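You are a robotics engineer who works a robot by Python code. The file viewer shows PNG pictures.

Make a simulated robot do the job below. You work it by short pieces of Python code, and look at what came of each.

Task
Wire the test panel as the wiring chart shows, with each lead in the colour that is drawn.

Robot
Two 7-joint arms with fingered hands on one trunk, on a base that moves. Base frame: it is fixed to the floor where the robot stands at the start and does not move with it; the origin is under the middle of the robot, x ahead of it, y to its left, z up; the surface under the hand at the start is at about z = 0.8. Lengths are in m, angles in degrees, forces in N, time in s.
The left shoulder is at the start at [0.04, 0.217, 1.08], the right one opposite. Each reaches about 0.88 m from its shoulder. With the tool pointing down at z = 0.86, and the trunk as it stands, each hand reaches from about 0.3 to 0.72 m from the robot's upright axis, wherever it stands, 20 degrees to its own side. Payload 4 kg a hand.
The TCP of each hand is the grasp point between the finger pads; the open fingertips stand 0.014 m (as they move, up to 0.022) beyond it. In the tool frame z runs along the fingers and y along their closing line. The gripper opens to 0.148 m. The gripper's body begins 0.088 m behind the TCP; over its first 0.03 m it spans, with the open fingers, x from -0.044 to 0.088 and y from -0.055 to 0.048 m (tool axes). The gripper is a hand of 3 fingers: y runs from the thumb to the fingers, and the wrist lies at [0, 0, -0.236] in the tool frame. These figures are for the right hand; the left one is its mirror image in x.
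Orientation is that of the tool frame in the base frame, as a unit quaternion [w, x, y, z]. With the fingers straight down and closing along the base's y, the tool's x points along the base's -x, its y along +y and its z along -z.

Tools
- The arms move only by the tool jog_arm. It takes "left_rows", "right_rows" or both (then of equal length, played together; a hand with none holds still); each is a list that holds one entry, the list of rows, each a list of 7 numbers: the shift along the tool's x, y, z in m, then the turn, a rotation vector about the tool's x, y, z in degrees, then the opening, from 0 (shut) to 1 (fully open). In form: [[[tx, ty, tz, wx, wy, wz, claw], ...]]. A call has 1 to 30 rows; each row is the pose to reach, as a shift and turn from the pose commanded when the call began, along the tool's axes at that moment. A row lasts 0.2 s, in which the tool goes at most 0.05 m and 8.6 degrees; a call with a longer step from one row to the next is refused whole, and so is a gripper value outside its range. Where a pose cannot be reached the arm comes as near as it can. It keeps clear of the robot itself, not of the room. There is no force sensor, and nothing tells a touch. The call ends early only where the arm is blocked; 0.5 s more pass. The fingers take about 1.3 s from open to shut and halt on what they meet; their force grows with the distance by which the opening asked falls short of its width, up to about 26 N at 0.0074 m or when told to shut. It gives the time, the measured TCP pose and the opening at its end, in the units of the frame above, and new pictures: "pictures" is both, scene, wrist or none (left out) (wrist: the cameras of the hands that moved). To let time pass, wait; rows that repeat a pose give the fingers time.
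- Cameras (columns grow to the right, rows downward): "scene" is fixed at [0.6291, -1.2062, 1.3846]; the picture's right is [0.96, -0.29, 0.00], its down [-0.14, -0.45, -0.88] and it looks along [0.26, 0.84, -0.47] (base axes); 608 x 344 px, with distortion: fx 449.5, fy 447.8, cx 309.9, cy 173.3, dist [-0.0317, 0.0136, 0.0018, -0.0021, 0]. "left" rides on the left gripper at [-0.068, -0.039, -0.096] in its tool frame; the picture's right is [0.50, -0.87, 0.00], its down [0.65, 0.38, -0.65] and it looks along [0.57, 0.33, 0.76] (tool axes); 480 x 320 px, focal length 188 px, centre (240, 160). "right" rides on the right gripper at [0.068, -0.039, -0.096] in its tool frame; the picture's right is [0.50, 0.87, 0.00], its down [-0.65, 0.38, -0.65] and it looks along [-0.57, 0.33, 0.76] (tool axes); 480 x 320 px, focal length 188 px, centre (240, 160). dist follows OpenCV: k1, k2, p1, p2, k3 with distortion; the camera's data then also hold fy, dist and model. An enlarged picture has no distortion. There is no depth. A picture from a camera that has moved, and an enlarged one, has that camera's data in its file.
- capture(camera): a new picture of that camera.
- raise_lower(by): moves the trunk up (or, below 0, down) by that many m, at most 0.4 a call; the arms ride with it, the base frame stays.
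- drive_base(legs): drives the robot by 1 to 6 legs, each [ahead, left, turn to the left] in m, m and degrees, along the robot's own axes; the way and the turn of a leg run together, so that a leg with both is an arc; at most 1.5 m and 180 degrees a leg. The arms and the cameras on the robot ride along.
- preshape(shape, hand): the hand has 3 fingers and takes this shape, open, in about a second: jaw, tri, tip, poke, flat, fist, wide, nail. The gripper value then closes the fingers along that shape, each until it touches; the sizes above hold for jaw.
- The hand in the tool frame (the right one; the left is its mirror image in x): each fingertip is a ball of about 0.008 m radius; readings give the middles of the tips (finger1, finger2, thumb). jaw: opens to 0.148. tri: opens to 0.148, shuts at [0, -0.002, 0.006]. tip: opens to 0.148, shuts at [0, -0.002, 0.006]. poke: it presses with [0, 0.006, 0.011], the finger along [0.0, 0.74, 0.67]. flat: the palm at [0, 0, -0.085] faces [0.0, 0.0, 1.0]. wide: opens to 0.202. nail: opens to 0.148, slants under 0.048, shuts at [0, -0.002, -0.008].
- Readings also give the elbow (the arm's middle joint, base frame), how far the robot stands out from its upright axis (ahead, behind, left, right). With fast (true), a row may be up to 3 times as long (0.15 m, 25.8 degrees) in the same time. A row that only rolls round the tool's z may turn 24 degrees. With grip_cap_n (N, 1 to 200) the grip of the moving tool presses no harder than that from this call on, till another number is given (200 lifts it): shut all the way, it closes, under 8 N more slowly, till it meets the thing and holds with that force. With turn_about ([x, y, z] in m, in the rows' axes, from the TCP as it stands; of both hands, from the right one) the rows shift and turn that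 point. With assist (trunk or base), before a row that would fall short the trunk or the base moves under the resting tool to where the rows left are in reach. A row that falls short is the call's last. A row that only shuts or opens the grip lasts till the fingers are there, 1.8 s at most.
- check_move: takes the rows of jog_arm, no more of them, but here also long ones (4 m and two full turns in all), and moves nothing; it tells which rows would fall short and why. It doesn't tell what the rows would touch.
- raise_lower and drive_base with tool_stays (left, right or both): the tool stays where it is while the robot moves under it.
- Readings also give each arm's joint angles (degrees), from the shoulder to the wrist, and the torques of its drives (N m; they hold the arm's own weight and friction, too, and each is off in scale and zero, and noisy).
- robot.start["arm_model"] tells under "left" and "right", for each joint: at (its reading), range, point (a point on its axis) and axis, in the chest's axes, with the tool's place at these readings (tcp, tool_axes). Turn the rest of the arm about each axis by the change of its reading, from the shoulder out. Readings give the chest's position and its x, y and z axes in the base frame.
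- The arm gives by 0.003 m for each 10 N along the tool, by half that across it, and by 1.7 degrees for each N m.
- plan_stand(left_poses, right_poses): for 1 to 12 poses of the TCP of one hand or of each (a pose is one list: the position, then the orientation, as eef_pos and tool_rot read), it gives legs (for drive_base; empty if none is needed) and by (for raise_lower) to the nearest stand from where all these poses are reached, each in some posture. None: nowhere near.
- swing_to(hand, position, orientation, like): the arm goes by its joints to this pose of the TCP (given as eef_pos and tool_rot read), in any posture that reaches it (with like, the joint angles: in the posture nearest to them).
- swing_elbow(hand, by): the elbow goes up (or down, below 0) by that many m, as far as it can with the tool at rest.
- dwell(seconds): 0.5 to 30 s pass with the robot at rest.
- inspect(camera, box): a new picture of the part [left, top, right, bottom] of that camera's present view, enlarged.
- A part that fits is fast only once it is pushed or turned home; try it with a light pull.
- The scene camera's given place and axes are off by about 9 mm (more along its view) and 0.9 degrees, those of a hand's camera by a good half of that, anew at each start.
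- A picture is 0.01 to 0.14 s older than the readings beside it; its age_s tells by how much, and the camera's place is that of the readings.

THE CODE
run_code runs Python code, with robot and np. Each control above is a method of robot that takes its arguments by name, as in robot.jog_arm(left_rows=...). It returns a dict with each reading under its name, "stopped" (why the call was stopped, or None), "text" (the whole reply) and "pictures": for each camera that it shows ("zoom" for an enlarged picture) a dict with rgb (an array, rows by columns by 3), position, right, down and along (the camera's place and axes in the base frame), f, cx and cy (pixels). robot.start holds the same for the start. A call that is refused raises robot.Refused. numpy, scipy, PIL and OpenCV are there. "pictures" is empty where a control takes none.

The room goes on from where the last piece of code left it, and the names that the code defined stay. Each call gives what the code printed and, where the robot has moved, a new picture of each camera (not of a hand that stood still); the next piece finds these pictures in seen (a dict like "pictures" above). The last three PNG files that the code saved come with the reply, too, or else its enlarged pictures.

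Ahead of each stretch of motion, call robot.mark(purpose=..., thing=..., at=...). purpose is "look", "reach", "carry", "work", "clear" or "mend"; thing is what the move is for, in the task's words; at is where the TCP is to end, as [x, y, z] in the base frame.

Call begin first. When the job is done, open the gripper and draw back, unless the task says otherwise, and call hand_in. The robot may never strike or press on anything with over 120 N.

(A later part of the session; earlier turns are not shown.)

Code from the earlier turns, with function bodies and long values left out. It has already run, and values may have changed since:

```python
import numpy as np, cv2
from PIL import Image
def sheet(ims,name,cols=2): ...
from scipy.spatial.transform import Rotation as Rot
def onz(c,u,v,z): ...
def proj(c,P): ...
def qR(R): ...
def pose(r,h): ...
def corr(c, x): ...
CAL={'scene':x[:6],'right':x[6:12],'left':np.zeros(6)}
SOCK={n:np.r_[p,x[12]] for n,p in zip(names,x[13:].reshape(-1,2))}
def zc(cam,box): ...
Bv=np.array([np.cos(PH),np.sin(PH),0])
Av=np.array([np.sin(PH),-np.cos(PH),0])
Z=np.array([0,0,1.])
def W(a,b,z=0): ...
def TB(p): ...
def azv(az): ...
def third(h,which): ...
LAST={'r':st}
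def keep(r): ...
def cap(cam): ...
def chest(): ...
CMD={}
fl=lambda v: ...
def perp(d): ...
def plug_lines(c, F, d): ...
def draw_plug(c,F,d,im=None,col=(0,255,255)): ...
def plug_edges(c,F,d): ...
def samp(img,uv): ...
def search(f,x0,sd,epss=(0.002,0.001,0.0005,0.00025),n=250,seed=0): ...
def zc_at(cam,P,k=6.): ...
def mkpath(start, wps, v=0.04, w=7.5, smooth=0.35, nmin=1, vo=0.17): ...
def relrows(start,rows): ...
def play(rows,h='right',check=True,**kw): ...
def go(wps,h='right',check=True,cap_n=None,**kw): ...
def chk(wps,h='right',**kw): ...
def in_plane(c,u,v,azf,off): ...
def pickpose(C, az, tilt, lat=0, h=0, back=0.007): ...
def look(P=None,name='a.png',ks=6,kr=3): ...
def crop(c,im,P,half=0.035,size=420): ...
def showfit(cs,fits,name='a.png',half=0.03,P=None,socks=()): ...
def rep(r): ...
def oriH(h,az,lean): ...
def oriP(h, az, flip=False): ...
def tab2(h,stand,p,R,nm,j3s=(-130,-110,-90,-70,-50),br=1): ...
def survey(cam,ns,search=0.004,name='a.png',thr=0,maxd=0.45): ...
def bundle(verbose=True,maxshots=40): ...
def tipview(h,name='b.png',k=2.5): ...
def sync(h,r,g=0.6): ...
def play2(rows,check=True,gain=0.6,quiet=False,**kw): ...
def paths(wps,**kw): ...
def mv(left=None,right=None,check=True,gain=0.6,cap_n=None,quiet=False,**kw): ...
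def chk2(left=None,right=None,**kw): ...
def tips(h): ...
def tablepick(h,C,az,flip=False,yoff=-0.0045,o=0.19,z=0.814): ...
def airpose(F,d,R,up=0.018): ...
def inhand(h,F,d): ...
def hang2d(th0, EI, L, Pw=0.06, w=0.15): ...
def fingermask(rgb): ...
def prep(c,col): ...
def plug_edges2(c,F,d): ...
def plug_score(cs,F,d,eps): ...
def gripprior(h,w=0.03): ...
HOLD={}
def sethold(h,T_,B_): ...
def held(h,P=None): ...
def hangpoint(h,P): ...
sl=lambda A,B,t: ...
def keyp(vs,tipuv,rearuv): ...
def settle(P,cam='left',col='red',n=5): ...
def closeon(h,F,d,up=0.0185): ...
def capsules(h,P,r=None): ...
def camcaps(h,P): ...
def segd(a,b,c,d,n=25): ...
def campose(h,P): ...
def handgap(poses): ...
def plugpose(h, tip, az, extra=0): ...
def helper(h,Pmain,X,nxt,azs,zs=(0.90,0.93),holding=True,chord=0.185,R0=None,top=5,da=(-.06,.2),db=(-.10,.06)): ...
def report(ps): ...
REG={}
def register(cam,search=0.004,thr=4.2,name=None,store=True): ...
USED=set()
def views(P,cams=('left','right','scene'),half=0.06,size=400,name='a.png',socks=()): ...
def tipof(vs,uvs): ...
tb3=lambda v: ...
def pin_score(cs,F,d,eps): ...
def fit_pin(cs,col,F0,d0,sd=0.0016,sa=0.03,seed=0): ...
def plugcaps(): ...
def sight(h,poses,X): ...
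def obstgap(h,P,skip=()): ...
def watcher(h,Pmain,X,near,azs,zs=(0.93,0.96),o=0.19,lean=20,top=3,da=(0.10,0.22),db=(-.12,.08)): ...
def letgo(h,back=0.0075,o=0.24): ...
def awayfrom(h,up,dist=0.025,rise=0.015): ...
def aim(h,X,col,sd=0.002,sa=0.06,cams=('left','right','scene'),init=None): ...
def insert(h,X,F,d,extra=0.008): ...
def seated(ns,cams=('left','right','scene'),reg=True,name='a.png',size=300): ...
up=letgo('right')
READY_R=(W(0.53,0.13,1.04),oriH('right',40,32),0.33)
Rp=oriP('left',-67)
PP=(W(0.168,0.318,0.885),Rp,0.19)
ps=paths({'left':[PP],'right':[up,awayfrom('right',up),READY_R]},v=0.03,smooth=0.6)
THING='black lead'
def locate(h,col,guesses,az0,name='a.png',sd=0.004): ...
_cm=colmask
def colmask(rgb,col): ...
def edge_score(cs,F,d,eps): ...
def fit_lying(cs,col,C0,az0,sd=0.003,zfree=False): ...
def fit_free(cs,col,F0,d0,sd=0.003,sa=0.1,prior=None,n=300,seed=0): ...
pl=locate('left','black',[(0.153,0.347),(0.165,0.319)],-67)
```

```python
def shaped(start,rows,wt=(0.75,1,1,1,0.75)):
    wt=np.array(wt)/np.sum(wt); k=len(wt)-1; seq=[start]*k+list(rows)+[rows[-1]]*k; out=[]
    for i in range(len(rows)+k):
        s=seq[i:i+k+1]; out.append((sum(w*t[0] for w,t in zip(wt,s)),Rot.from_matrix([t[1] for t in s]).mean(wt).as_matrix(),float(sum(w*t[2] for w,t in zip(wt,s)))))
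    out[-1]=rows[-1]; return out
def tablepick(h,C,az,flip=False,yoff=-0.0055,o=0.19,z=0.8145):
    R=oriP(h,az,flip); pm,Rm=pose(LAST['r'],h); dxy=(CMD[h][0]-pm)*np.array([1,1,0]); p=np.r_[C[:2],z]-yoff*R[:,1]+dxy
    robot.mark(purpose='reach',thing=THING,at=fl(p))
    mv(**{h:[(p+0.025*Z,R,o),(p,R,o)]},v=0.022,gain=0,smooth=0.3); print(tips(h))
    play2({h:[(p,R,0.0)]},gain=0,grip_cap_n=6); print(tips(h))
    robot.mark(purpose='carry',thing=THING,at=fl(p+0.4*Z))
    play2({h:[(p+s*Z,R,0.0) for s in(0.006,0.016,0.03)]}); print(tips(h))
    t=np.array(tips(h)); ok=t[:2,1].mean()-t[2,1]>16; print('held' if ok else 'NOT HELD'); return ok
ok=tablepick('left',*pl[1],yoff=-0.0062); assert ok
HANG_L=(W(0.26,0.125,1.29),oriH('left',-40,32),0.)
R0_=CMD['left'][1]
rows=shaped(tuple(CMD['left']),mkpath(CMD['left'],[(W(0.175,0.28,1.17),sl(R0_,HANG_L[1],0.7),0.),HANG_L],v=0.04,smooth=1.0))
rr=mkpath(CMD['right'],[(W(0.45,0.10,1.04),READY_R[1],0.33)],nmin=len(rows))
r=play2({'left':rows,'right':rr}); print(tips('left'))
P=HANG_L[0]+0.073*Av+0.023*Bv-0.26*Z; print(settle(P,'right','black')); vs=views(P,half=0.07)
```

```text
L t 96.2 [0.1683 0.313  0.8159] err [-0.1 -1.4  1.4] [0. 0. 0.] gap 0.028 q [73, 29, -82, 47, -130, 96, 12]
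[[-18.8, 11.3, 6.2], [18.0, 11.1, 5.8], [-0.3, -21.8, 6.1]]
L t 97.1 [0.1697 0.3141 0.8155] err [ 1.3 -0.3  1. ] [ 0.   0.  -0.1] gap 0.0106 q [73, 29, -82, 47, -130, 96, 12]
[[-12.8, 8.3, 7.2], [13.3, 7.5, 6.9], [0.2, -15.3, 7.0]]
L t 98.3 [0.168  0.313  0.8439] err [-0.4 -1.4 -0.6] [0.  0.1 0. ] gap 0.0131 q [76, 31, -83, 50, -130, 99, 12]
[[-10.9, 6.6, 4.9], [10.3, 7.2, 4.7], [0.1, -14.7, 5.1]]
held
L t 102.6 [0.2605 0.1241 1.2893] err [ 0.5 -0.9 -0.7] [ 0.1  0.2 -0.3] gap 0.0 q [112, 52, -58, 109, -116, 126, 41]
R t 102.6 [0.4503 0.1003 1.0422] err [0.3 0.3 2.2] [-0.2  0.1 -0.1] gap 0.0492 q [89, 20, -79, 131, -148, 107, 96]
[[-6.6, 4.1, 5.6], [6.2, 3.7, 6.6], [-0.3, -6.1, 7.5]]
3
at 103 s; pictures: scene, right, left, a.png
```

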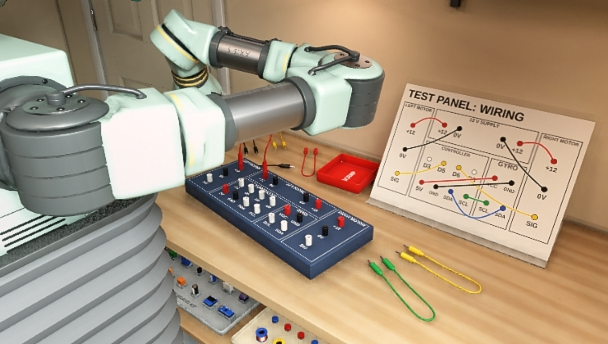

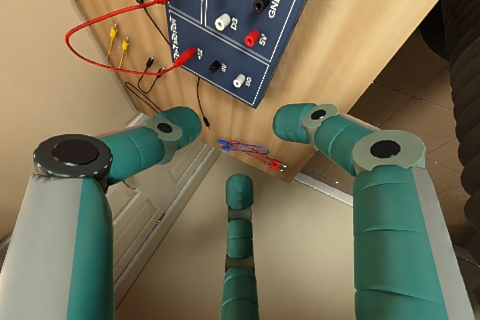

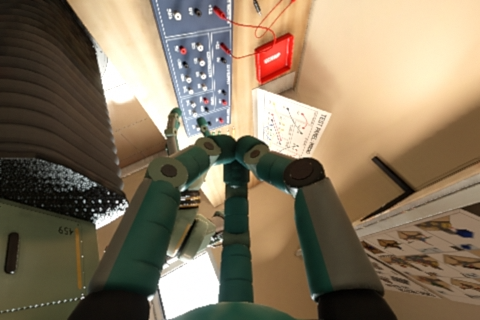

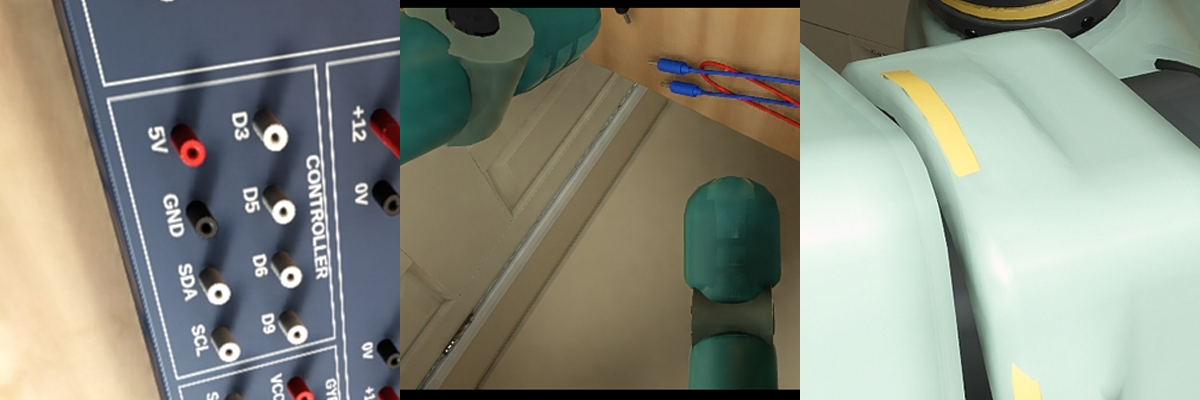

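```python
cs=[zc('scene',[190,125,340,210]),zc('right',[110,20,270,140]),zc('left',[200,0,320,80])]
sheet([c['rgb'] for c in cs],'a.png',cols=2)
print(TB(onz(corr(cap('scene'),CAL['scene']),285,167,0.806)),TB(onz(corr(cap('right'),CAL['right']),206,122,0.806)))
```

```text
[0.3964 0.4116 0.806 ] [0.1228 0.304  0.806 ]
at 103 s; pictures: a.png
```

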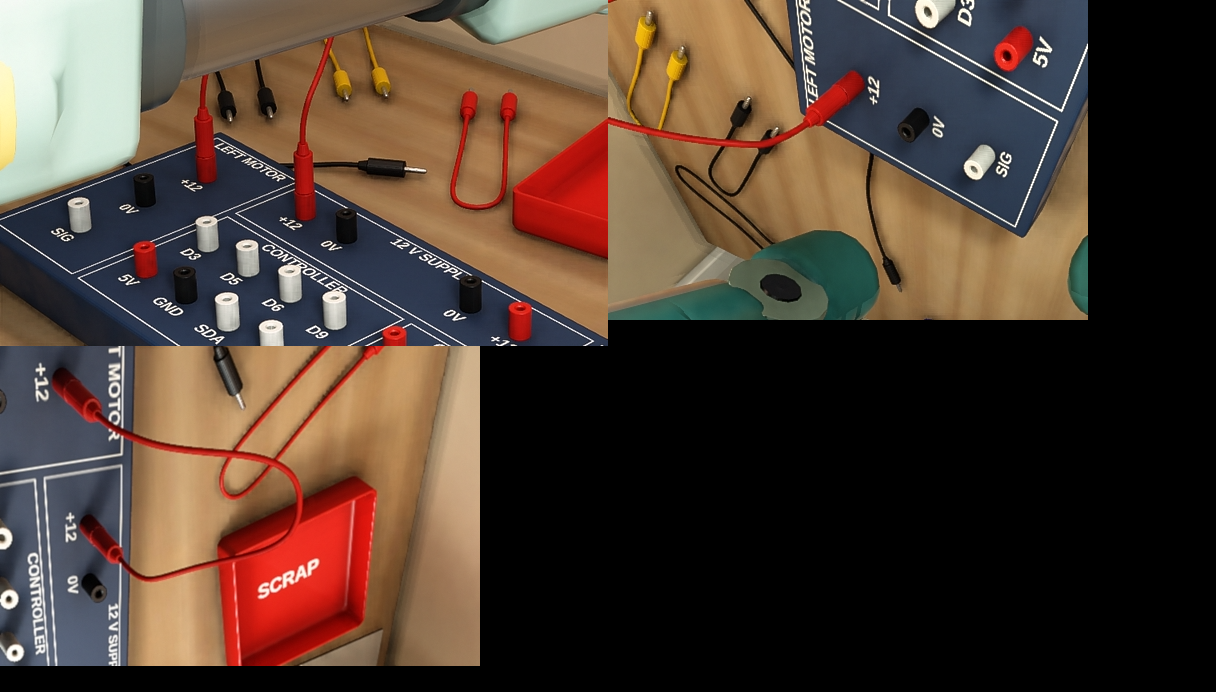

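```python
robot.mark(purpose='mend',thing=THING,at=fl(W(0.123,0.304,0.814)))
r=keep(robot.preshape(shape='nail',hand='left')); CMD['left'][2]=1.0; print(tips('left'))
Rp=oriP('left',-58); PP=(W(0.127,0.30,0.875),Rp,0.2)
r=mv([(W(0.15,0.27,1.02),sl(CMD['left'][1],Rp,0.8),0.3),PP],v=0.042,smooth=1.0,cap_n=200); print(tips('left'))
pl=locate('left','black',[(0.123,0.304)],-58,sd=0.005)
Image.fromarray(tipview('left',k=1.6)).save('b.png')
```

```text
[[-64.9, 37.0, 8.6], [66.9, 39.3, 8.0], [0.0, -77.4, 8.4]]
L t 106.8 [0.1275 0.2995 0.8757] err [ 0.5 -0.5  0.7] [ 0.3 -0.1 -0.3] gap 0.0295 q [78, 38, -82, 57, -130, 102, 19]
[[-19.1, 10.7, -8.3], [18.8, 11.1, -8.0], [0.2, -23.2, -8.0]]
[0.1234 0.2999 0.806 ] -72.1 0.91
at 107 s; pictures: scene, left, a.png, b.png
```

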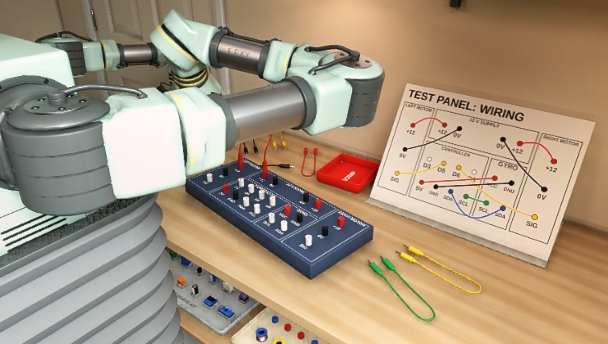

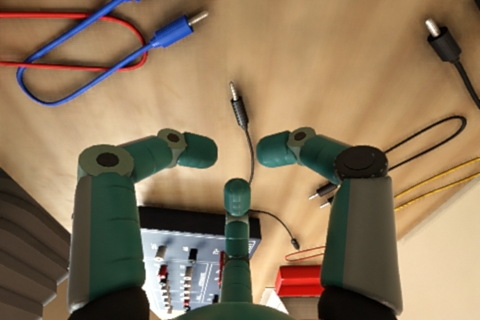

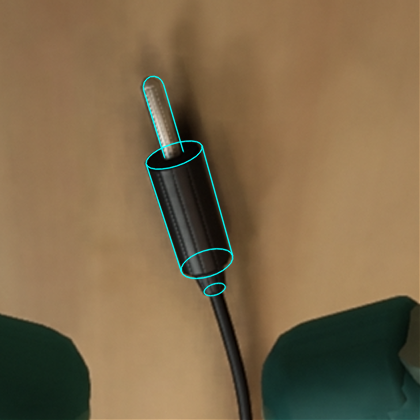

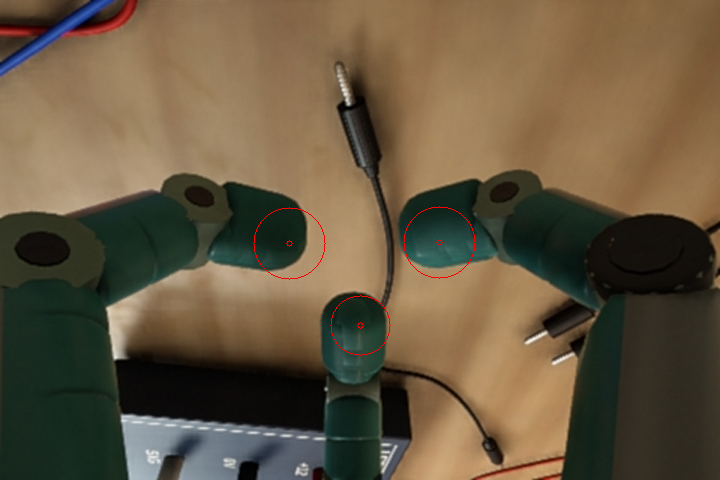

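```python
C,az=pl[0]; R=oriP('left',az); pm,Rm=pose(LAST['r'],'left'); dxy=(CMD['left'][0]-pm)*np.array([1,1,0]); p=np.r_[C[:2],0.8015]+0.0055*R[:,1]+dxy
print(LAST['r']['left_joint torques'])
r=mv([(p+0.025*Z,R,0.2),(p,R,0.2)],v=0.018,gain=0,smooth=0.3); print(tips('left'),r['left_joint torques'])
vs=views(np.r_[C[:2],0.806],('left','right'),half=0.04)
```

```text
[16.9, 2.54, 5.66, 1.4, -0.08, -0.23, 0.06]
L t 108.5 [0.124  0.294  0.8007] err [-0.9 -0.9 -0.8] [-0.2  0.1  0.4] gap 0.0295 q [72, 35, -82, 50, -127, 93, 5]
[[-19.1, 10.7, -8.3], [18.8, 11.1, -8.0], [0.2, -23.2, -8.0]] [17.12, 3.14, 4.59, 0.76, 0.01, -0.24, -0.01]
at 108 s; pictures: scene, left, a.png
```

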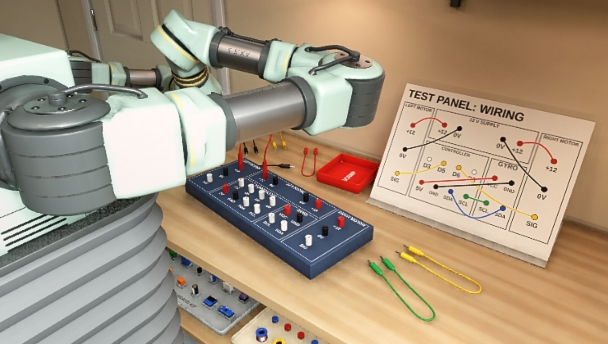

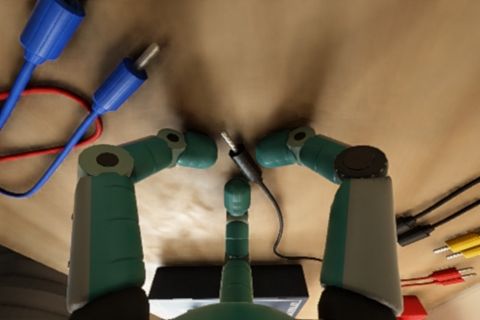

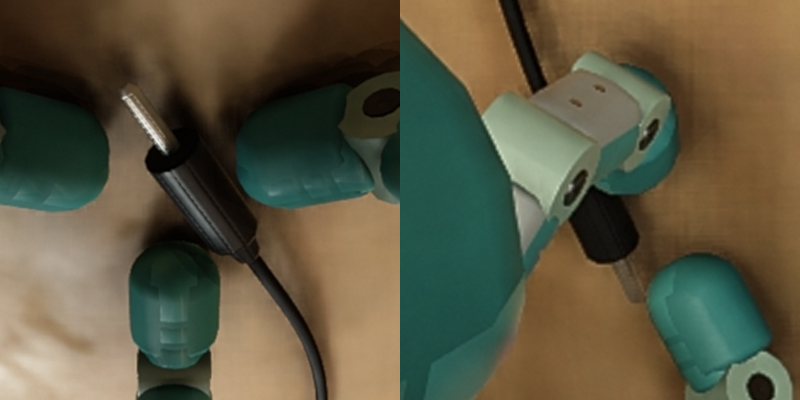

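```python
p=p-0.0028*Z
r=play2({'left':[(p,R,0.2)]},gain=0); print(tips('left'),r['left_joint torques'][:4])
r=play2({'left':[(p,R,0.0)]},gain=0,grip_cap_n=5); print(tips('left'),r['left_joint torques'][:4])
r=play2({'left':[(p+s*Z,R,0.0) for s in(0.006,0.014,0.022,0.03)]}); print(tips('left'),r['left_joint torques'][:4])
pm,Rm=pose(r,'left'); vs=views(pm-0.006*Rm[:,2],('left','right'),half=0.04,name=None)
F,d,s=fit_free(vs,'black',pm+Rm@np.array([-0.013,-0.004,-0.006]),-Rm[:,0],0.002,0.1); print(Rm.T@(F-pm)*1000,Rm.T@d,s); showfit(vs,[(F,d)],half=0.035,P=pm)
```

```text
L t 108.9 [0.1244 0.295  0.8012] err [-0.5  0.2  2.5] [-0.1 -0.1  0.5] gap 0.0296 q [71, 35, -82, 49, -127, 93, 6]
[[-19.1, 10.7, -8.3], [18.8, 11.1, -8.0], [0.2, -23.2, -8.0]] [16.16, 2.57, 3.93, 0.44]
L t 109.8 [0.1246 0.2951 0.8013] err [-0.3  0.3  2.6] [-0.  -0.1  0.4] gap 0.0167 q [71, 34, -82, 49, -127, 93, 6]
[[-13.0, 8.3, -8.1], [13.6, 8.6, -7.8], [-0.5, -17.6, -7.5]] [16.29, 2.82, 3.74, 0.8]
L t 111.2 [0.1226 0.2957 0.8297] err [-2.3  0.8  1. ] [-0.1  0.   0.4] gap 0.0163 q [74, 36, -83, 53, -128, 96, 6]
[[-13.4, 6.9, -8.6], [12.2, 6.8, -9.2], [-0.1, -17.1, -9.2]] [18.56, 2.43, 4.59, 0.11]
[-10.2906  -3.5484  -4.4543] [-0.9987  0.0346 -0.0371] 0.929887027219375
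at 111 s; pictures: scene, left, a.png
```

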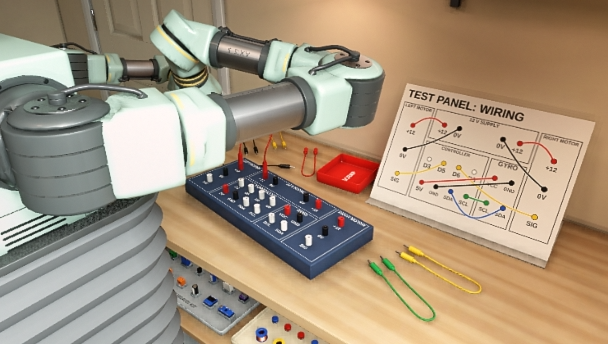

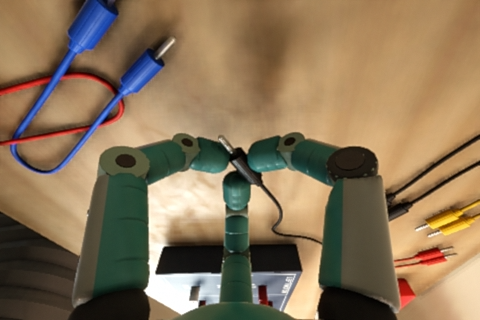

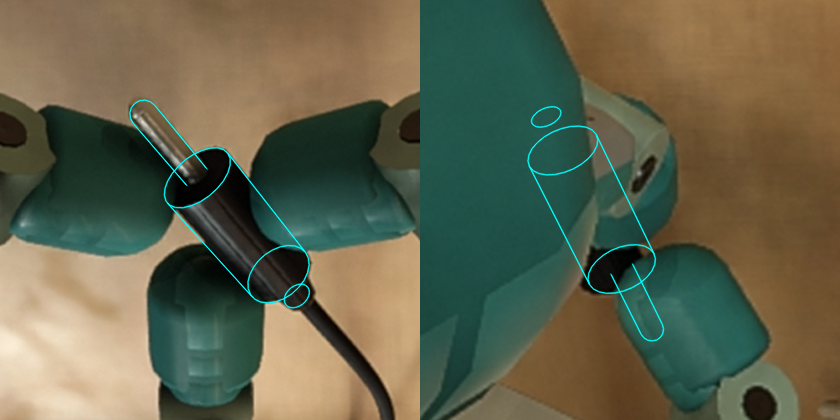

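```python
robot.mark(purpose='carry',thing=THING,at=fl(HANG_L[0]))
R0_=CMD['left'][1]
r=mv([(W(0.17,0.30,1.0),sl(R0_,HANG_L[1],0.35),0.)],v=0.028); print(tips('left'))
pm,Rm=pose(r,'left'); vs=views(pm-0.006*Rm[:,2],('left','right'),half=0.04,name=None)
F,d,s=fit_free(vs,'black',pm+Rm@np.array([-0.011,-0.004,-0.005]),-Rm[:,0],0.002,0.1); print(Rm.T@(F-pm)*1000,Rm.T@d,s); showfit(vs,[(F,d)],half=0.035,P=pm)
```

```text
L t 113.2 [0.1711 0.2999 0.9997] err [ 1.1 -0.1 -0.3] [-0.3 -0.  -0.2] gap 0.0163 q [88, 44, -78, 72, -126, 107, 13]
[[-13.4, 6.9, -8.6], [12.2, 6.8, -9.2], [-0.1, -17.1, -9.2]]
[-11.1397  -3.1615  -2.2354] [-0.9993  0.0267 -0.0278] 0.9512406665541855
at 113 s; pictures: scene, left, a.png
```

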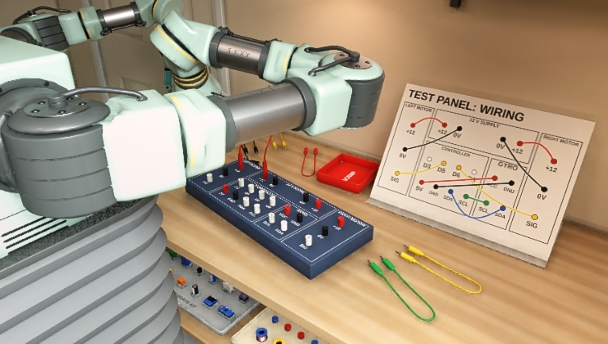

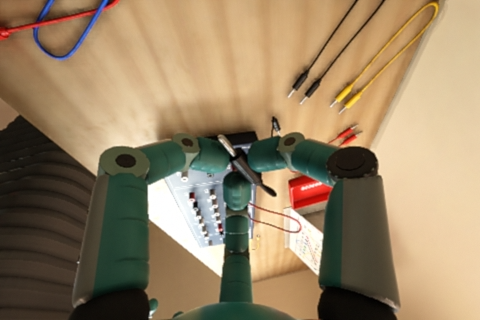

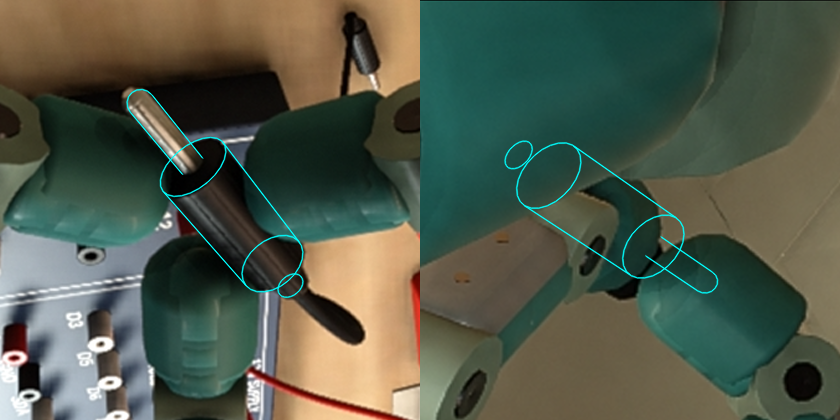

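```python
R0_=CMD['left'][1]
rows=shaped(tuple(CMD['left']),mkpath(CMD['left'],[(W(0.185,0.29,1.19),sl(R0_,HANG_L[1],0.7),0.),HANG_L],v=0.035,smooth=1.0))
r=play2({'left':rows}); print(tips('left'))
P=HANG_L[0]+0.07*Av+0.02*Bv-0.25*Z; print(settle(P,'right','black')); vs=views(P,half=0.07)
```

```text
L t 117.2 [0.2599 0.1243 1.2896] err [-0.1 -0.7 -0.4] [-0.   0.1  0.1] gap 0.0163 q [112, 52, -58, 108, -116, 126, 41]
[[-13.4, 6.9, -8.6], [12.2, 6.8, -9.2], [-0.1, -17.1, -9.2]]
3
at 119 s; pictures: scene, left, a.png
```

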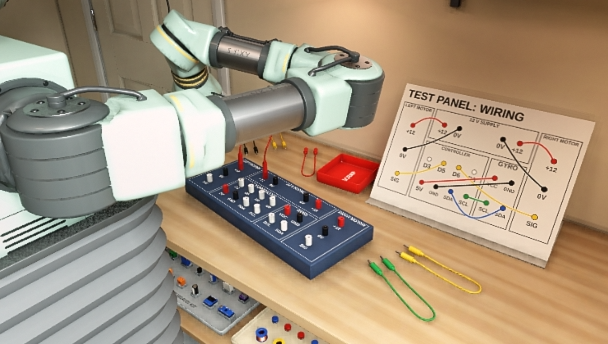

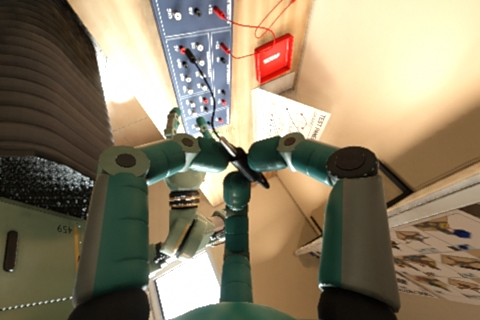

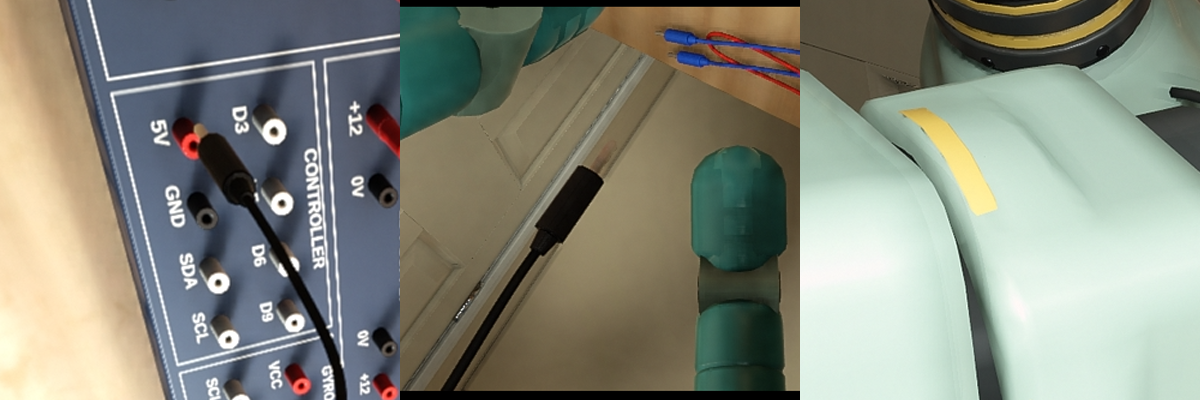

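```python
def findhang(col,P,cams=('left','right'),half=0.05,sd=0.006,name='a.png',d0=None,show=True):
    REG.clear(); vs=views(P,cams,half=half,size=480,name=None); d0=-Z if d0 is None else d0
    fits=[fit_free(vs,col,P+0.013*d0,d0,sd,0.08,seed=s,n=300) for s in(0,1)]; F,d,s=max(fits,key=lambda t:t[2])
    print('hang',TB(F),np.degrees([d@Av,d@Bv]).round(1),'score',[round(f[2],2) for f in fits],'spread',round(1000*np.linalg.norm(fits[0][0]-fits[1][0]),1))
    if show: showfit(vs,[(F,d)],name,0.04,F-0.01*d)
    return F,d,s
P=tipof(vs[:2],[(222,163),(570,205)])
F,d,s=findhang('black',P,name='b.png'); assert s>1.0
def approach(h,F,d,o=0.25):
    R=CMD[h][1]; pm,_=pose(LAST['r'],h); pg=airpose(F,d,R,0.0185)+(CMD[h][0]-pm); low=R@third(h,'F'); low[2]=0; low/=np.linalg.norm(low)
    robot.mark(purpose='reach',thing='hanging plug of the '+THING,at=fl(pg))
    return mv(**{h:[(pg+0.045*low,R,0.33),(pg,R,o)]},v=0.024)
approach('right',F,d); settle(F,'right','black')
F,d,s=findhang('black',F-0.013*d,sd=0.002,d0=d); inhand('right',F,d)
```

```text
res [0.6 0.6]
hang [0.3206 0.1563 1.0308] [-0.2 -0.7] score [np.float64(2.18), np.float64(2.15)] spread 0.1
R t 121.2 [0.3217 0.1526 1.053 ] err [-1.  -1.4 -0.9] [-0.1  0.1 -0.1] gap 0.0386 q [90, 1, -80, 104, -147, 102, 90]
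hang [0.3251 0.1578 1.0312] [1.1 0.2] score [np.float64(1.84), np.float64(1.84)] spread 0.0
right F [11.6 -0.2 19.5] d [0.47 0.25 0.85] axis at tips [ 4.  -4.2  6. ] grip from front 16.0 tilt from vertical [1.1 0.2]
at 123 s; pictures: scene, right, b.png, a.png
```

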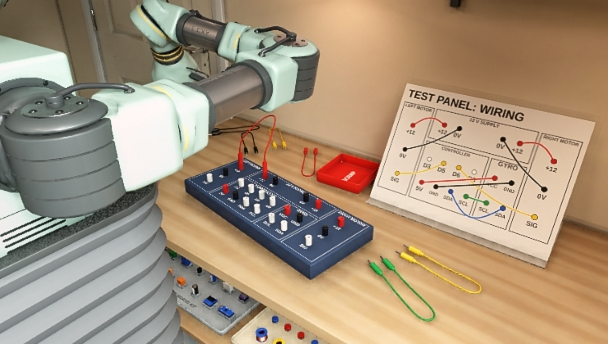

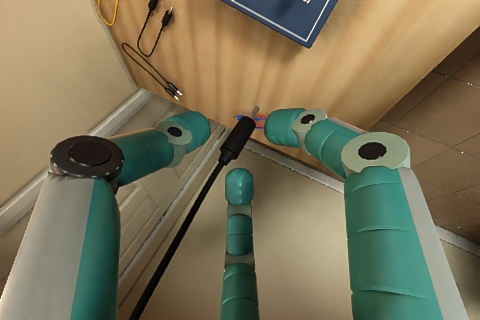

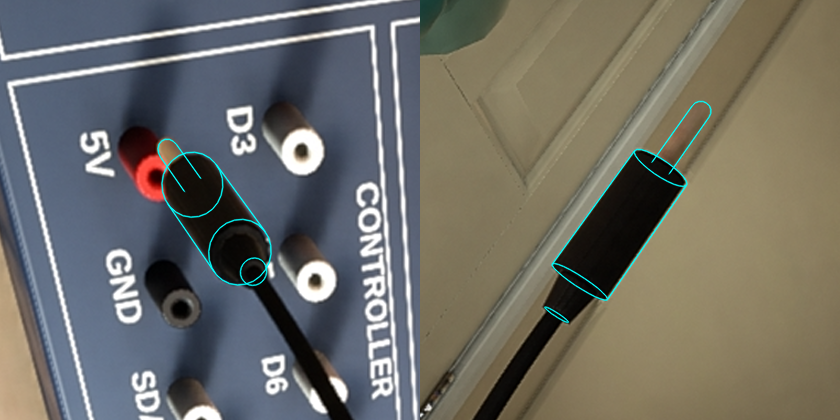

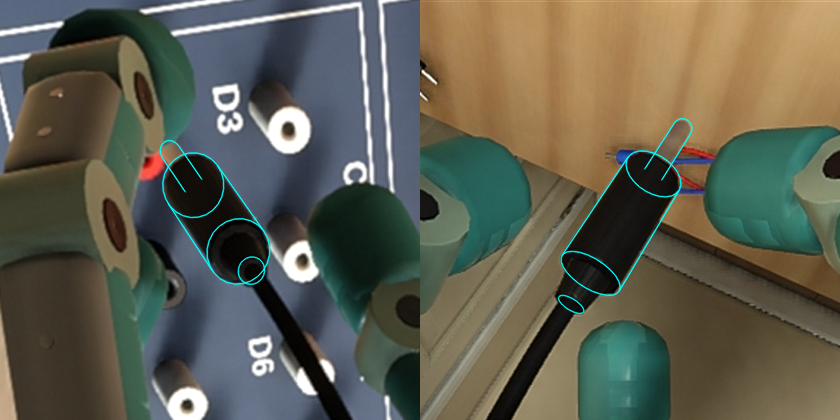

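```python
F=F-0.0012*Av
closeon('right',F,d)
DEF={'right':(np.array([0.0035,0.0035,0.0230]),np.array([0.23,0.14,0.963])),'left':(np.array([-0.003,0.004,0.023]),np.array([-0.22,0.16,0.962]))}
def gripcheck(h,name='b.png'):
    HOLD[h]=DEF[h]; t=np.array(tips(h)); rr=np.linalg.norm(t[:,:2]-t[:,:2].mean(0),axis=1); print('tip radii',rr.round(1))
    F,d=held(h); vs=views(F-0.008*d,('left','right'),half=0.032,size=380,name=None); showfit(vs,[(F,d)],name,0.032,F-0.008*d); return rr.mean()>10
assert gripcheck('right')
def swap(top=(0.35,0.125,1.21),azl=-45):
    Rtop=oriH('right',60,2); ptop=W(*top); Fh=ptop-0.039*Av+0.026*Bv-0.242*Z; RL2=oriH('left',azl,32); pl=Fh+0.013*Z+0.004*RL2[:,2]
    pL,pR=CMD['left'][0],CMD['right'][0]
    L=[((pL+pl)/2-0.085*Av,sl(CMD['left'][1],RL2,.5),0.),(pl,RL2,0.)]; Rr=[((pR+ptop)/2+0.05*Av,sl(CMD['right'][1],Rtop,.5),0.),(ptop,Rtop,0.)]
    ps=paths({'left':L,'right':Rr},v=0.03,smooth=1.2); g,ch=report(ps); assert g>0.015
    robot.mark(purpose='reach',thing='other plug of the '+THING,at=fl(pl)); play2(ps); print(tips('left'),tips('right'))
    keep(robot.preshape(shape='tip',hand='left')); CMD['left'][2]=1.0
    return Fh
Fh=swap(); print(settle(Fh,'left','black')); vs=views(Fh+0.013*Z,half=0.06)
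```

```text
R t 125.4 [0.326  0.1558 1.0546] err [ 0.  -0.2 -0.6] [-0.   0.1 -0. ] gap 0.0113 q [91, 2, -79, 104, -147, 102, 89]
[[10.1, 6.1, 5.2], [-10.2, 6.3, 5.2], [-0.4, -11.8, 5.1]]
tip radii [11.8 11.7 12. ]
rows 13 min gap 0.057 chord 0.153 0.237
L t 128.7 [0.3127 0.1535 0.9766] err [ 0.2  1.  -1. ] [-0.  -0.3  0. ] gap 0.0166 q [66, 55, -63, 128, -136, 88, 59]
R t 128.7 [0.3528 0.1258 1.2105] err [2.8 0.8 0.5] [ 0.2 -0.   0.2] gap 0.0108 q [119, -9, -84, 64, -110, 126, 32]
[[-13.4, 6.9, -8.6], [13.2, 6.3, -8.7], [-0.1, -17.1, -9.2]] [[10.1, 6.1, 5.2], [-10.2, 6.3, 5.2], [-0.4, -11.8, 5.1]]
1
at 131 s; pictures: scene, right, left, b.png, a.png
```

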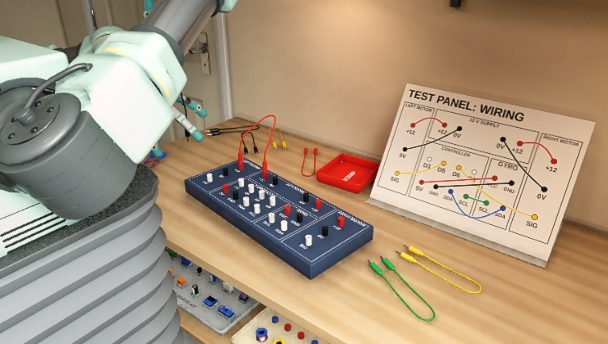

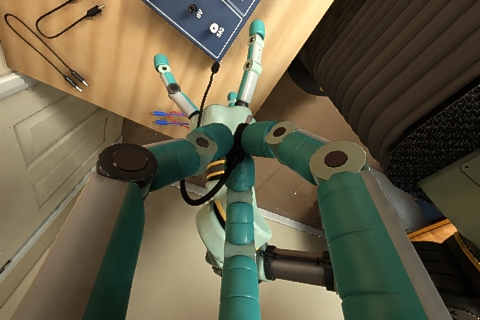

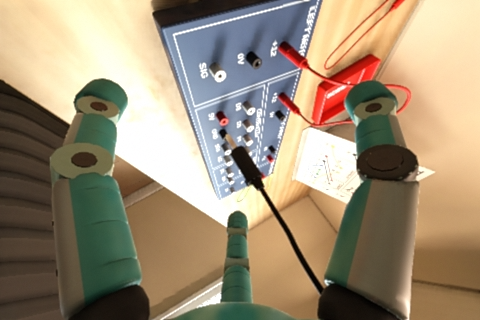

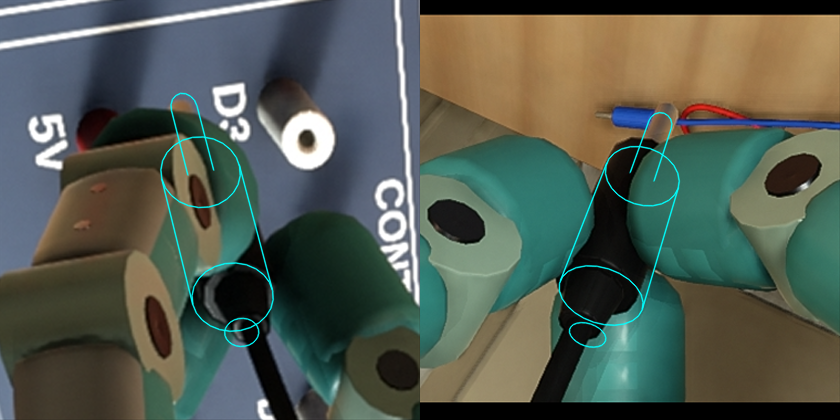

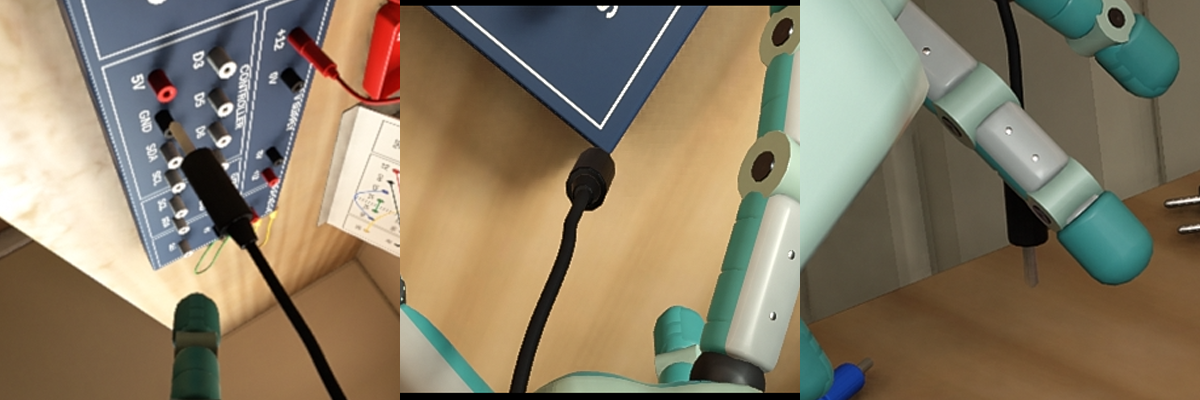

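```python
P=tipof(vs,[(215,190),(590,172),None])
F,d,s=findhang('black',P,cams=('left','right','scene'),sd=0.004,name='c.png'); assert s>1.2; inhand('left',F,d)
def regrasp(h,col,F,d):
    R=CMD[h][1]; pm,_=pose(LAST['r'],h); pg=airpose(F,d,R,0.0185)+(CMD[h][0]-pm)
    mv(**{h:[(pg,R,0.27)]},v=0.02,vo=0.16)
    settle(F,h,col); F2,d2,s=findhang(col,F-0.013*d,sd=0.003,d0=d); c,g=inhand(h,F2,d2); assert s>1.0 and np.linalg.norm(c[:2])<0.009
    closeon(h,0.7*F2+0.3*F,d2); return gripcheck(h)
assert regrasp('left','black',F,d)
```

```text
res [0.1 0.1]
hang [0.3144 0.1568 0.9659] [-2.7  0.6] score [np.float64(1.75), np.float64(1.72)] spread 0.2
left F [-1.8  0.  10.9] d [-0.5   0.24  0.83] axis at tips [ 1.2 -1.4  6. ] grip from front 5.9 tilt from vertical [-2.7  0.6]
L t 132.5 [0.3154 0.155  0.9913] err [1.6 0.6 0.8] [-0.  -0.2  0. ] gap 0.0536 q [68, 54, -62, 128, -135, 90, 58]
code22:62: RuntimeWarning: invalid value encountered in sqrt
  m=sg*n*np.sqrt(1-(r/D)**2)-v*r/D
hang [0.3137 0.1568 0.9667] [ 0.8 -0.8] score [np.float64(1.75), np.float64(1.71)] spread 0.2
left F [-12.6   4.4  20.7] d [-0.45  0.29  0.84] axis at tips [-4.7 -0.6  6. ] grip from front 17.5 tilt from vertical [ 0.8 -0.8]
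L t 135.6 [0.3099 0.1565 0.9897] err [-0.8  1.9 -0. ] [-0.  -0.1  0. ] gap 0.0105 q [67, 55, -62, 128, -134, 90, 58]
[[-9.9, 5.5, 5.2], [10.1, 6.4, 5.1], [-0.3, -11.3, 4.6]]
tip radii [11.2 11.9 11.5]
at 136 s; pictures: scene, left, c.png, a.png, b.png
```

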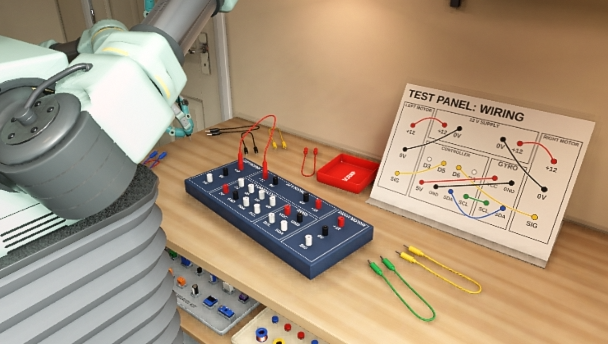

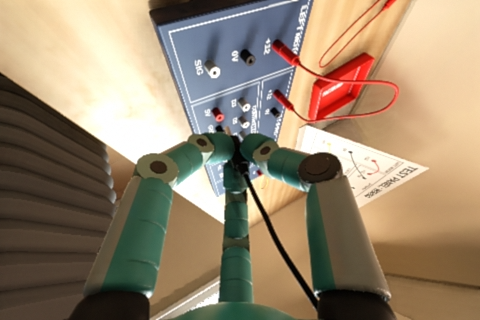

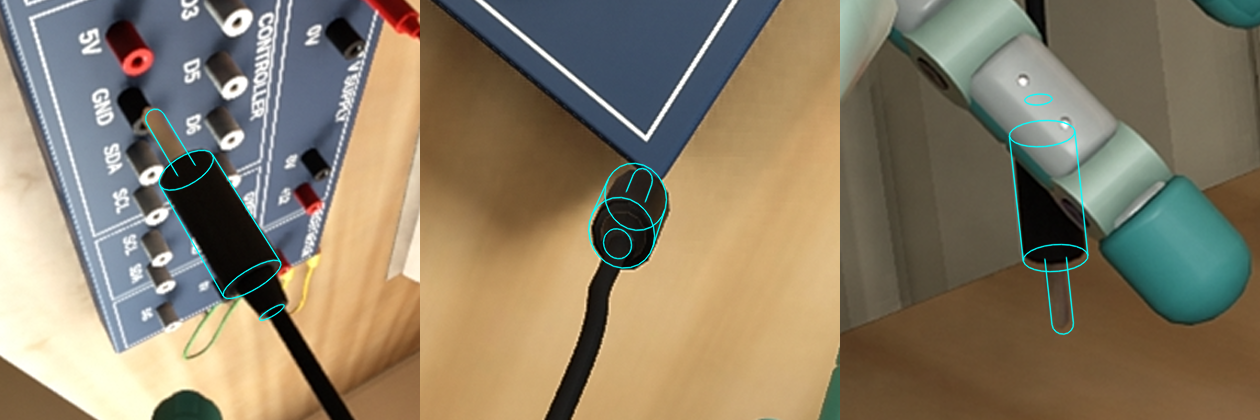

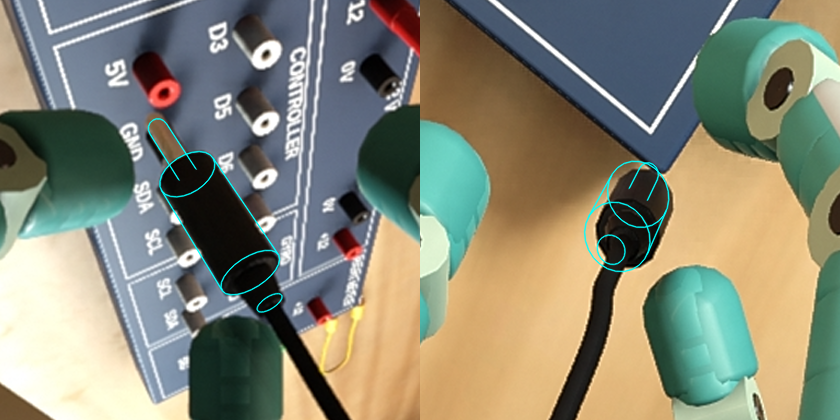

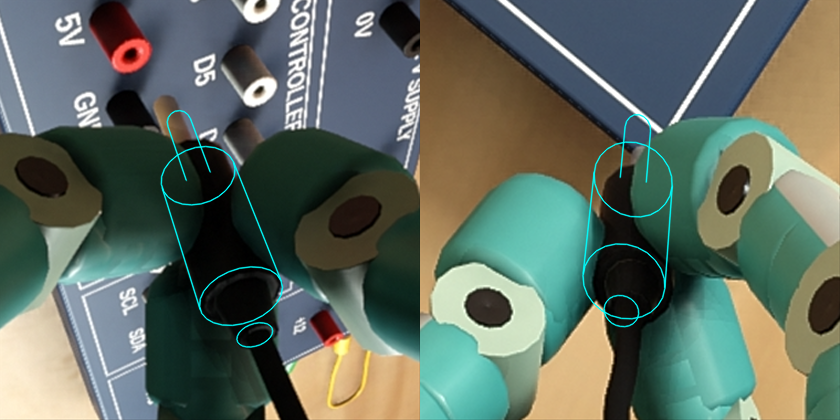

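```python
F,d=held('left'); vs=views(F-0.008*d,('left','right'),half=0.032,size=420,name=None)
T_,B_=keyp(vs,[(166,108),(637,158)],[(262,328),(628,312)]); sethold('left',T_,B_)
ARCH={'red1':[SOCK['L12']+0.033*Z,W(0.36,0.31,0.96),W(0.40,0.345,0.985),W(0.435,0.31,0.96),SOCK['S12L']+0.033*Z]}
X=SOCK['L0']
for az_ in(-20,-30,-40,-50,-60,-70):
    P_=(*plugpose('left',X-0.018*Z,az_),0.); Po=(P_[0],P_[1],0.22); print(az_,obstgap('left',P_,['L0']),obstgap('left',Po,['L0']),'lean',round(np.degrees(np.arccos(-P_[1][2,2]))))
X=SOCK['S0L']
for az_ in(10,20,30,40,50,60,70):
    P_=(*plugpose('right',X-0.018*Z,az_),0.); Po=(P_[0],P_[1],0.22); print(az_,obstgap('right',P_,['S0L']),obstgap('right',Po,['S0L']))
```

```text
len 46.3 res [0.3 0.3] [1.2 1.2]
left F [-5.8  4.  21.8] d [-0.31  0.17  0.94] axis at tips [-0.6  1.2  6. ] grip from front 16.9 tilt from vertical [7.6 8.6]
-20 11.1 5.6 lean 21
-30 13.7 9.4 lean 21
-40 16.7 10.6 lean 21
-50 13.3 7.3 lean 21
-60 9.8 3.6 lean 21
-70 6.9 0.8 lean 21
10 -4.2 -9.9
20 -3.7 -10.3
30 -1.2 -6.0
40 2.4 -0.6
50 6.7 4.7
60 11.3 9.2
70 15.2 13.1
at 136 s; pictures: 756_zoom.png, 758_zoom.png
```

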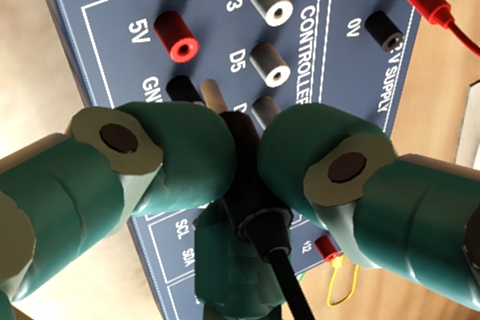

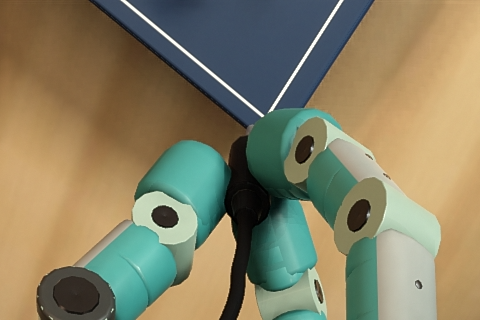

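```python
def archpts(a,b,lean=0.045):
    A=SOCK[a]+0.033*Z; B=SOCK[b]+0.033*Z; s=np.linalg.norm(B-A); hgt=np.sqrt(max(0.268**2-s*s,0))*0.44; n=np.cross(Z,(B-A)/s); n*=np.sign(n@Bv); k=min(lean,0.5*hgt)
    return [A+(B-A)*(1-np.cos(t))/2+np.sin(t)**0.8*np.sqrt(hgt**2-k*k)*Z+np.sin(t)**2*k*n for t in np.linspace(0,np.pi-1e-6,9)]
ARCH={'red1':archpts('L12','S12L')}
def archgap(h,P):
    caps=capsules(h,P)+camcaps(h,P)
    return {k:round(1000*min(segd(c,d,a,b,4)-r-0.002 for a,b,r in caps for c,d in zip(v[:-1],v[1:]))) for k,v in ARCH.items() if np.linalg.norm(v[4]-P[0])<0.25}
def helper(h,Pmain,X,nxt,azs,zs=(0.90,0.93),chord=0.19,top=3,da=(-.06,.2),db=(-.12,.06),archtol=0):
    o='left' if h=='right' else 'right'; sg=1 if h=='right' else -1; out=[]; cm=campose(o,Pmain)['position']; r1=(X-cm)/np.linalg.norm(X-cm)
    for a in np.arange(da[0],da[1],0.02):
        for b in np.arange(db[0],db[1],0.02):
            for z in zs:
                tip=np.r_[(nxt+sg*a*Av+b*Bv)[:2],z]
                if not(0.11<np.linalg.norm(tip-X-0.008*Z)<chord) or (tip-X)@Av*sg<0.05: continue
                for az_ in azs:
                    P=(*plugpose(h,tip,az_),0.); ps={o:Pmain,h:P}; m,u,v=sight(h,ps,X+0.004*Z)
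                    if m<3 or not(20<u<460 and 20<v<300): continue
                    c=campose(h,P)['position']; r2=(X-c)/np.linalg.norm(X-c); ang=np.degrees(np.arccos(abs(r1@r2)))
                    out.append((min(m,9)+min(ang,70)/10-np.linalg.norm(tip-nxt)*40-abs(az_-azs[0])/20,tip,az_,m,ang,P))
    out.sort(key=lambda t:-t[0]); res=[]
    for t in out[:60]:
        g=handgap({o:Pmain,h:t[5]}); ag=archgap(h,t[5])
        if g>0.035 and obstgap(h,t[5])>10 and min(list(ag.values())+[99])>archtol:
            res.append(t); print(round(t[0],1),TB(t[1]).round(3),t[2],'clear',t[3],'angle',round(t[4]),'gap',g,ag)
            if len(res)>=top: break
    return res[0][5]
def pathreport(ps):
    for h in ps:
        ag={}
        for P in ps[h]:
            for k,v in archgap(h,P).items(): ag[k]=min(ag.get(k,999),v)
        print(h,'post gap',min(obstgap(h,P) for P in ps[h]),'arches',ag)
    return report(ps) if len(ps)>1 else None
def tofirst(h,n,az_,n2,azs,via=None,high=0.05,**kw):
    o='left' if h=='right' else 'right'; X=SOCK[n]; PM=(*plugpose(h,X+0.011*Z,az_),0.); PH_=helper(o,PM,X,SOCK[n2],azs,**kw)
    low=azv(az_); A=[(PM[0]+high*Z+0.02*low,PM[1],0.),PM]
    mid=(CMD[o][0]+PH_[0])/2+(0.045*Av if o=='right' else -0.045*Av) if via is None else via
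    B=[(mid,sl(CMD[o][1],PH_[1],.6),0.),PH_]
    ps=paths({h:A,o:B},v=0.035,smooth=1.0); g,ch=pathreport(ps); return ps,g,ch
ps,g,ch=tofirst('left','L0',-40,'S0L',(55,40,70)); assert g>0.02 and ch<0.24
robot.mark(purpose='carry',thing=THING+' to LEFT MOTOR 0V',at=fl(ps['left'][-1][0])); r=play2(ps)
X=SOCK['L0']; F,d,vs=aim('left',X,'black')
```

```text
13.5 [0.477 0.278 0.9  ] 40 clear 9.1 angle 85 gap 0.06 {'red1': 16}
13.4 [0.457 0.278 0.9  ] 40 clear 9.1 angle 88 gap 0.046 {'red1': 5}
13.4 [0.477 0.298 0.9  ] 40 clear 10.2 angle 85 gap 0.072 {'red1': 8}
left post gap 22.4 arches {'red1': 25}
right post gap 39.7 arches {'red1': 16}
rows 11 min gap 0.053 chord 0.145 0.218
L t 138.4 [0.3439 0.2345 0.9074] err [-0.4 -0.8  0.4] [ 0.1  0.1 -0.1] gap 0.0108 q [70, 38, -72, 103, -140, 94, 53]
R t 138.4 [0.4773 0.277  0.9386] err [-1.9 -0.9 -0.8] [ 0.  -0.   0.1] gap 0.0108 q [84, 14, -85, 80, -132, 94, 58]
left {'D3': (-2.1, -0.1), 'D5': (-2.1, -0.2), 'D6': (-2.2, -0.4), 'GND': (-2.4, -0.4), 'L0': (-2.4, 0.1), 'LSIG': (-2.2, 0.1), 'SCL': (-2.4, -0.3), 'SDA': (-2.3, -0.2)}
  reg [ 1.  -1.8  0.   0.1 -0.2  2.2] worst 1.8
right {'D5': (-1.1, -0.9), 'D6': (-1.0, -0.9), 'D9': (-0.9, -0.8), 'L0': (-1.6, -0.7), 'LSIG': (-1.5, -1.2), 'S0L': (-1.5, -0.4), 'SCL': (-1.1, -0.6), 'SDA': (-1.1, -0.7)}
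  reg [ 1.1 -0.2 -0.2 -1.5 -0.  -0.8] worst 1.1
tip-socket [ 0.6  1.  12.3] tilt [2.8 1.5] 1.57
tip-socket [ 0.1  0.9 12.7] tilt [0.2 0.2] 1.76
at 138 s; pictures: scene, right, left, a.png
```

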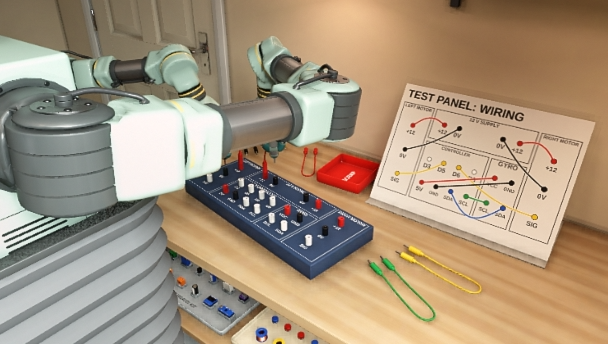

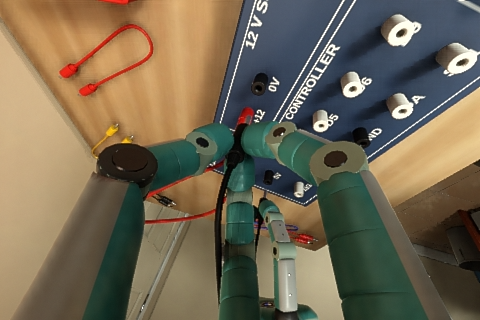

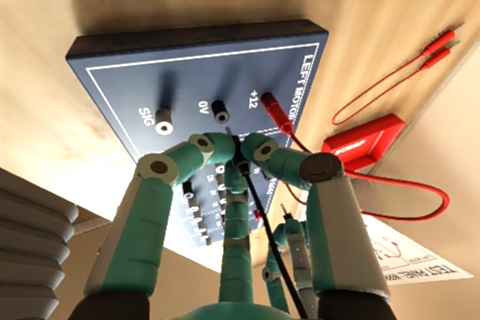

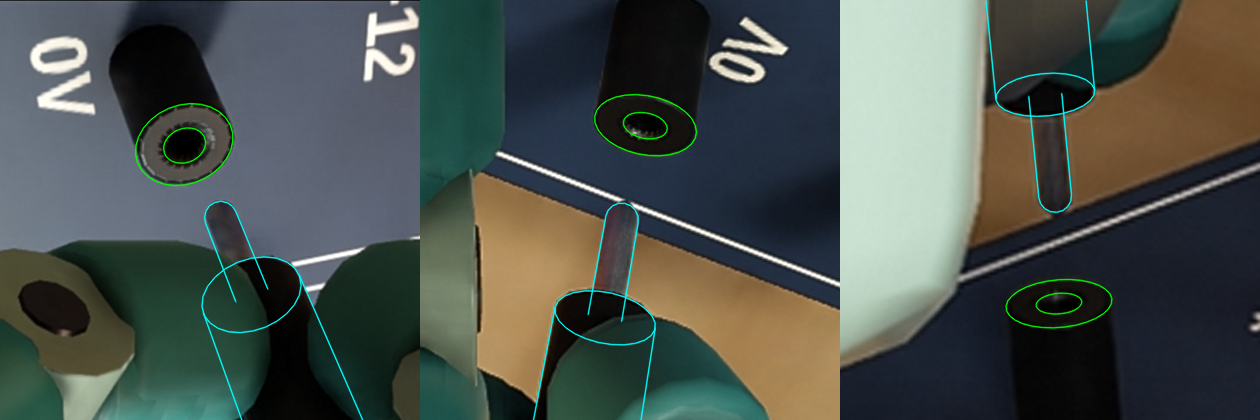

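```python
import io,contextlib
def quiet(f,*a,**k):
    with contextlib.redirect_stdout(io.StringIO()): return f(*a,**k)
r=insert('left',X,F,d); USED.add('L0'); quiet(seated,['L0'],size=300)
```

```text
L t 140.3 [0.3439 0.2334 0.8787] err [-0.  -0.6  8.1] [ 0.3 -0.4 -0.1] gap 0.0121 q [66, 38, -72, 101, -142, 90, 53]
[[-8.8, 5.1, 3.8], [11.0, 4.9, 5.4], [-0.3, -11.3, 4.6]] shoulder torque drop 5.8
at 140 s; pictures: scene, left, a.png
```

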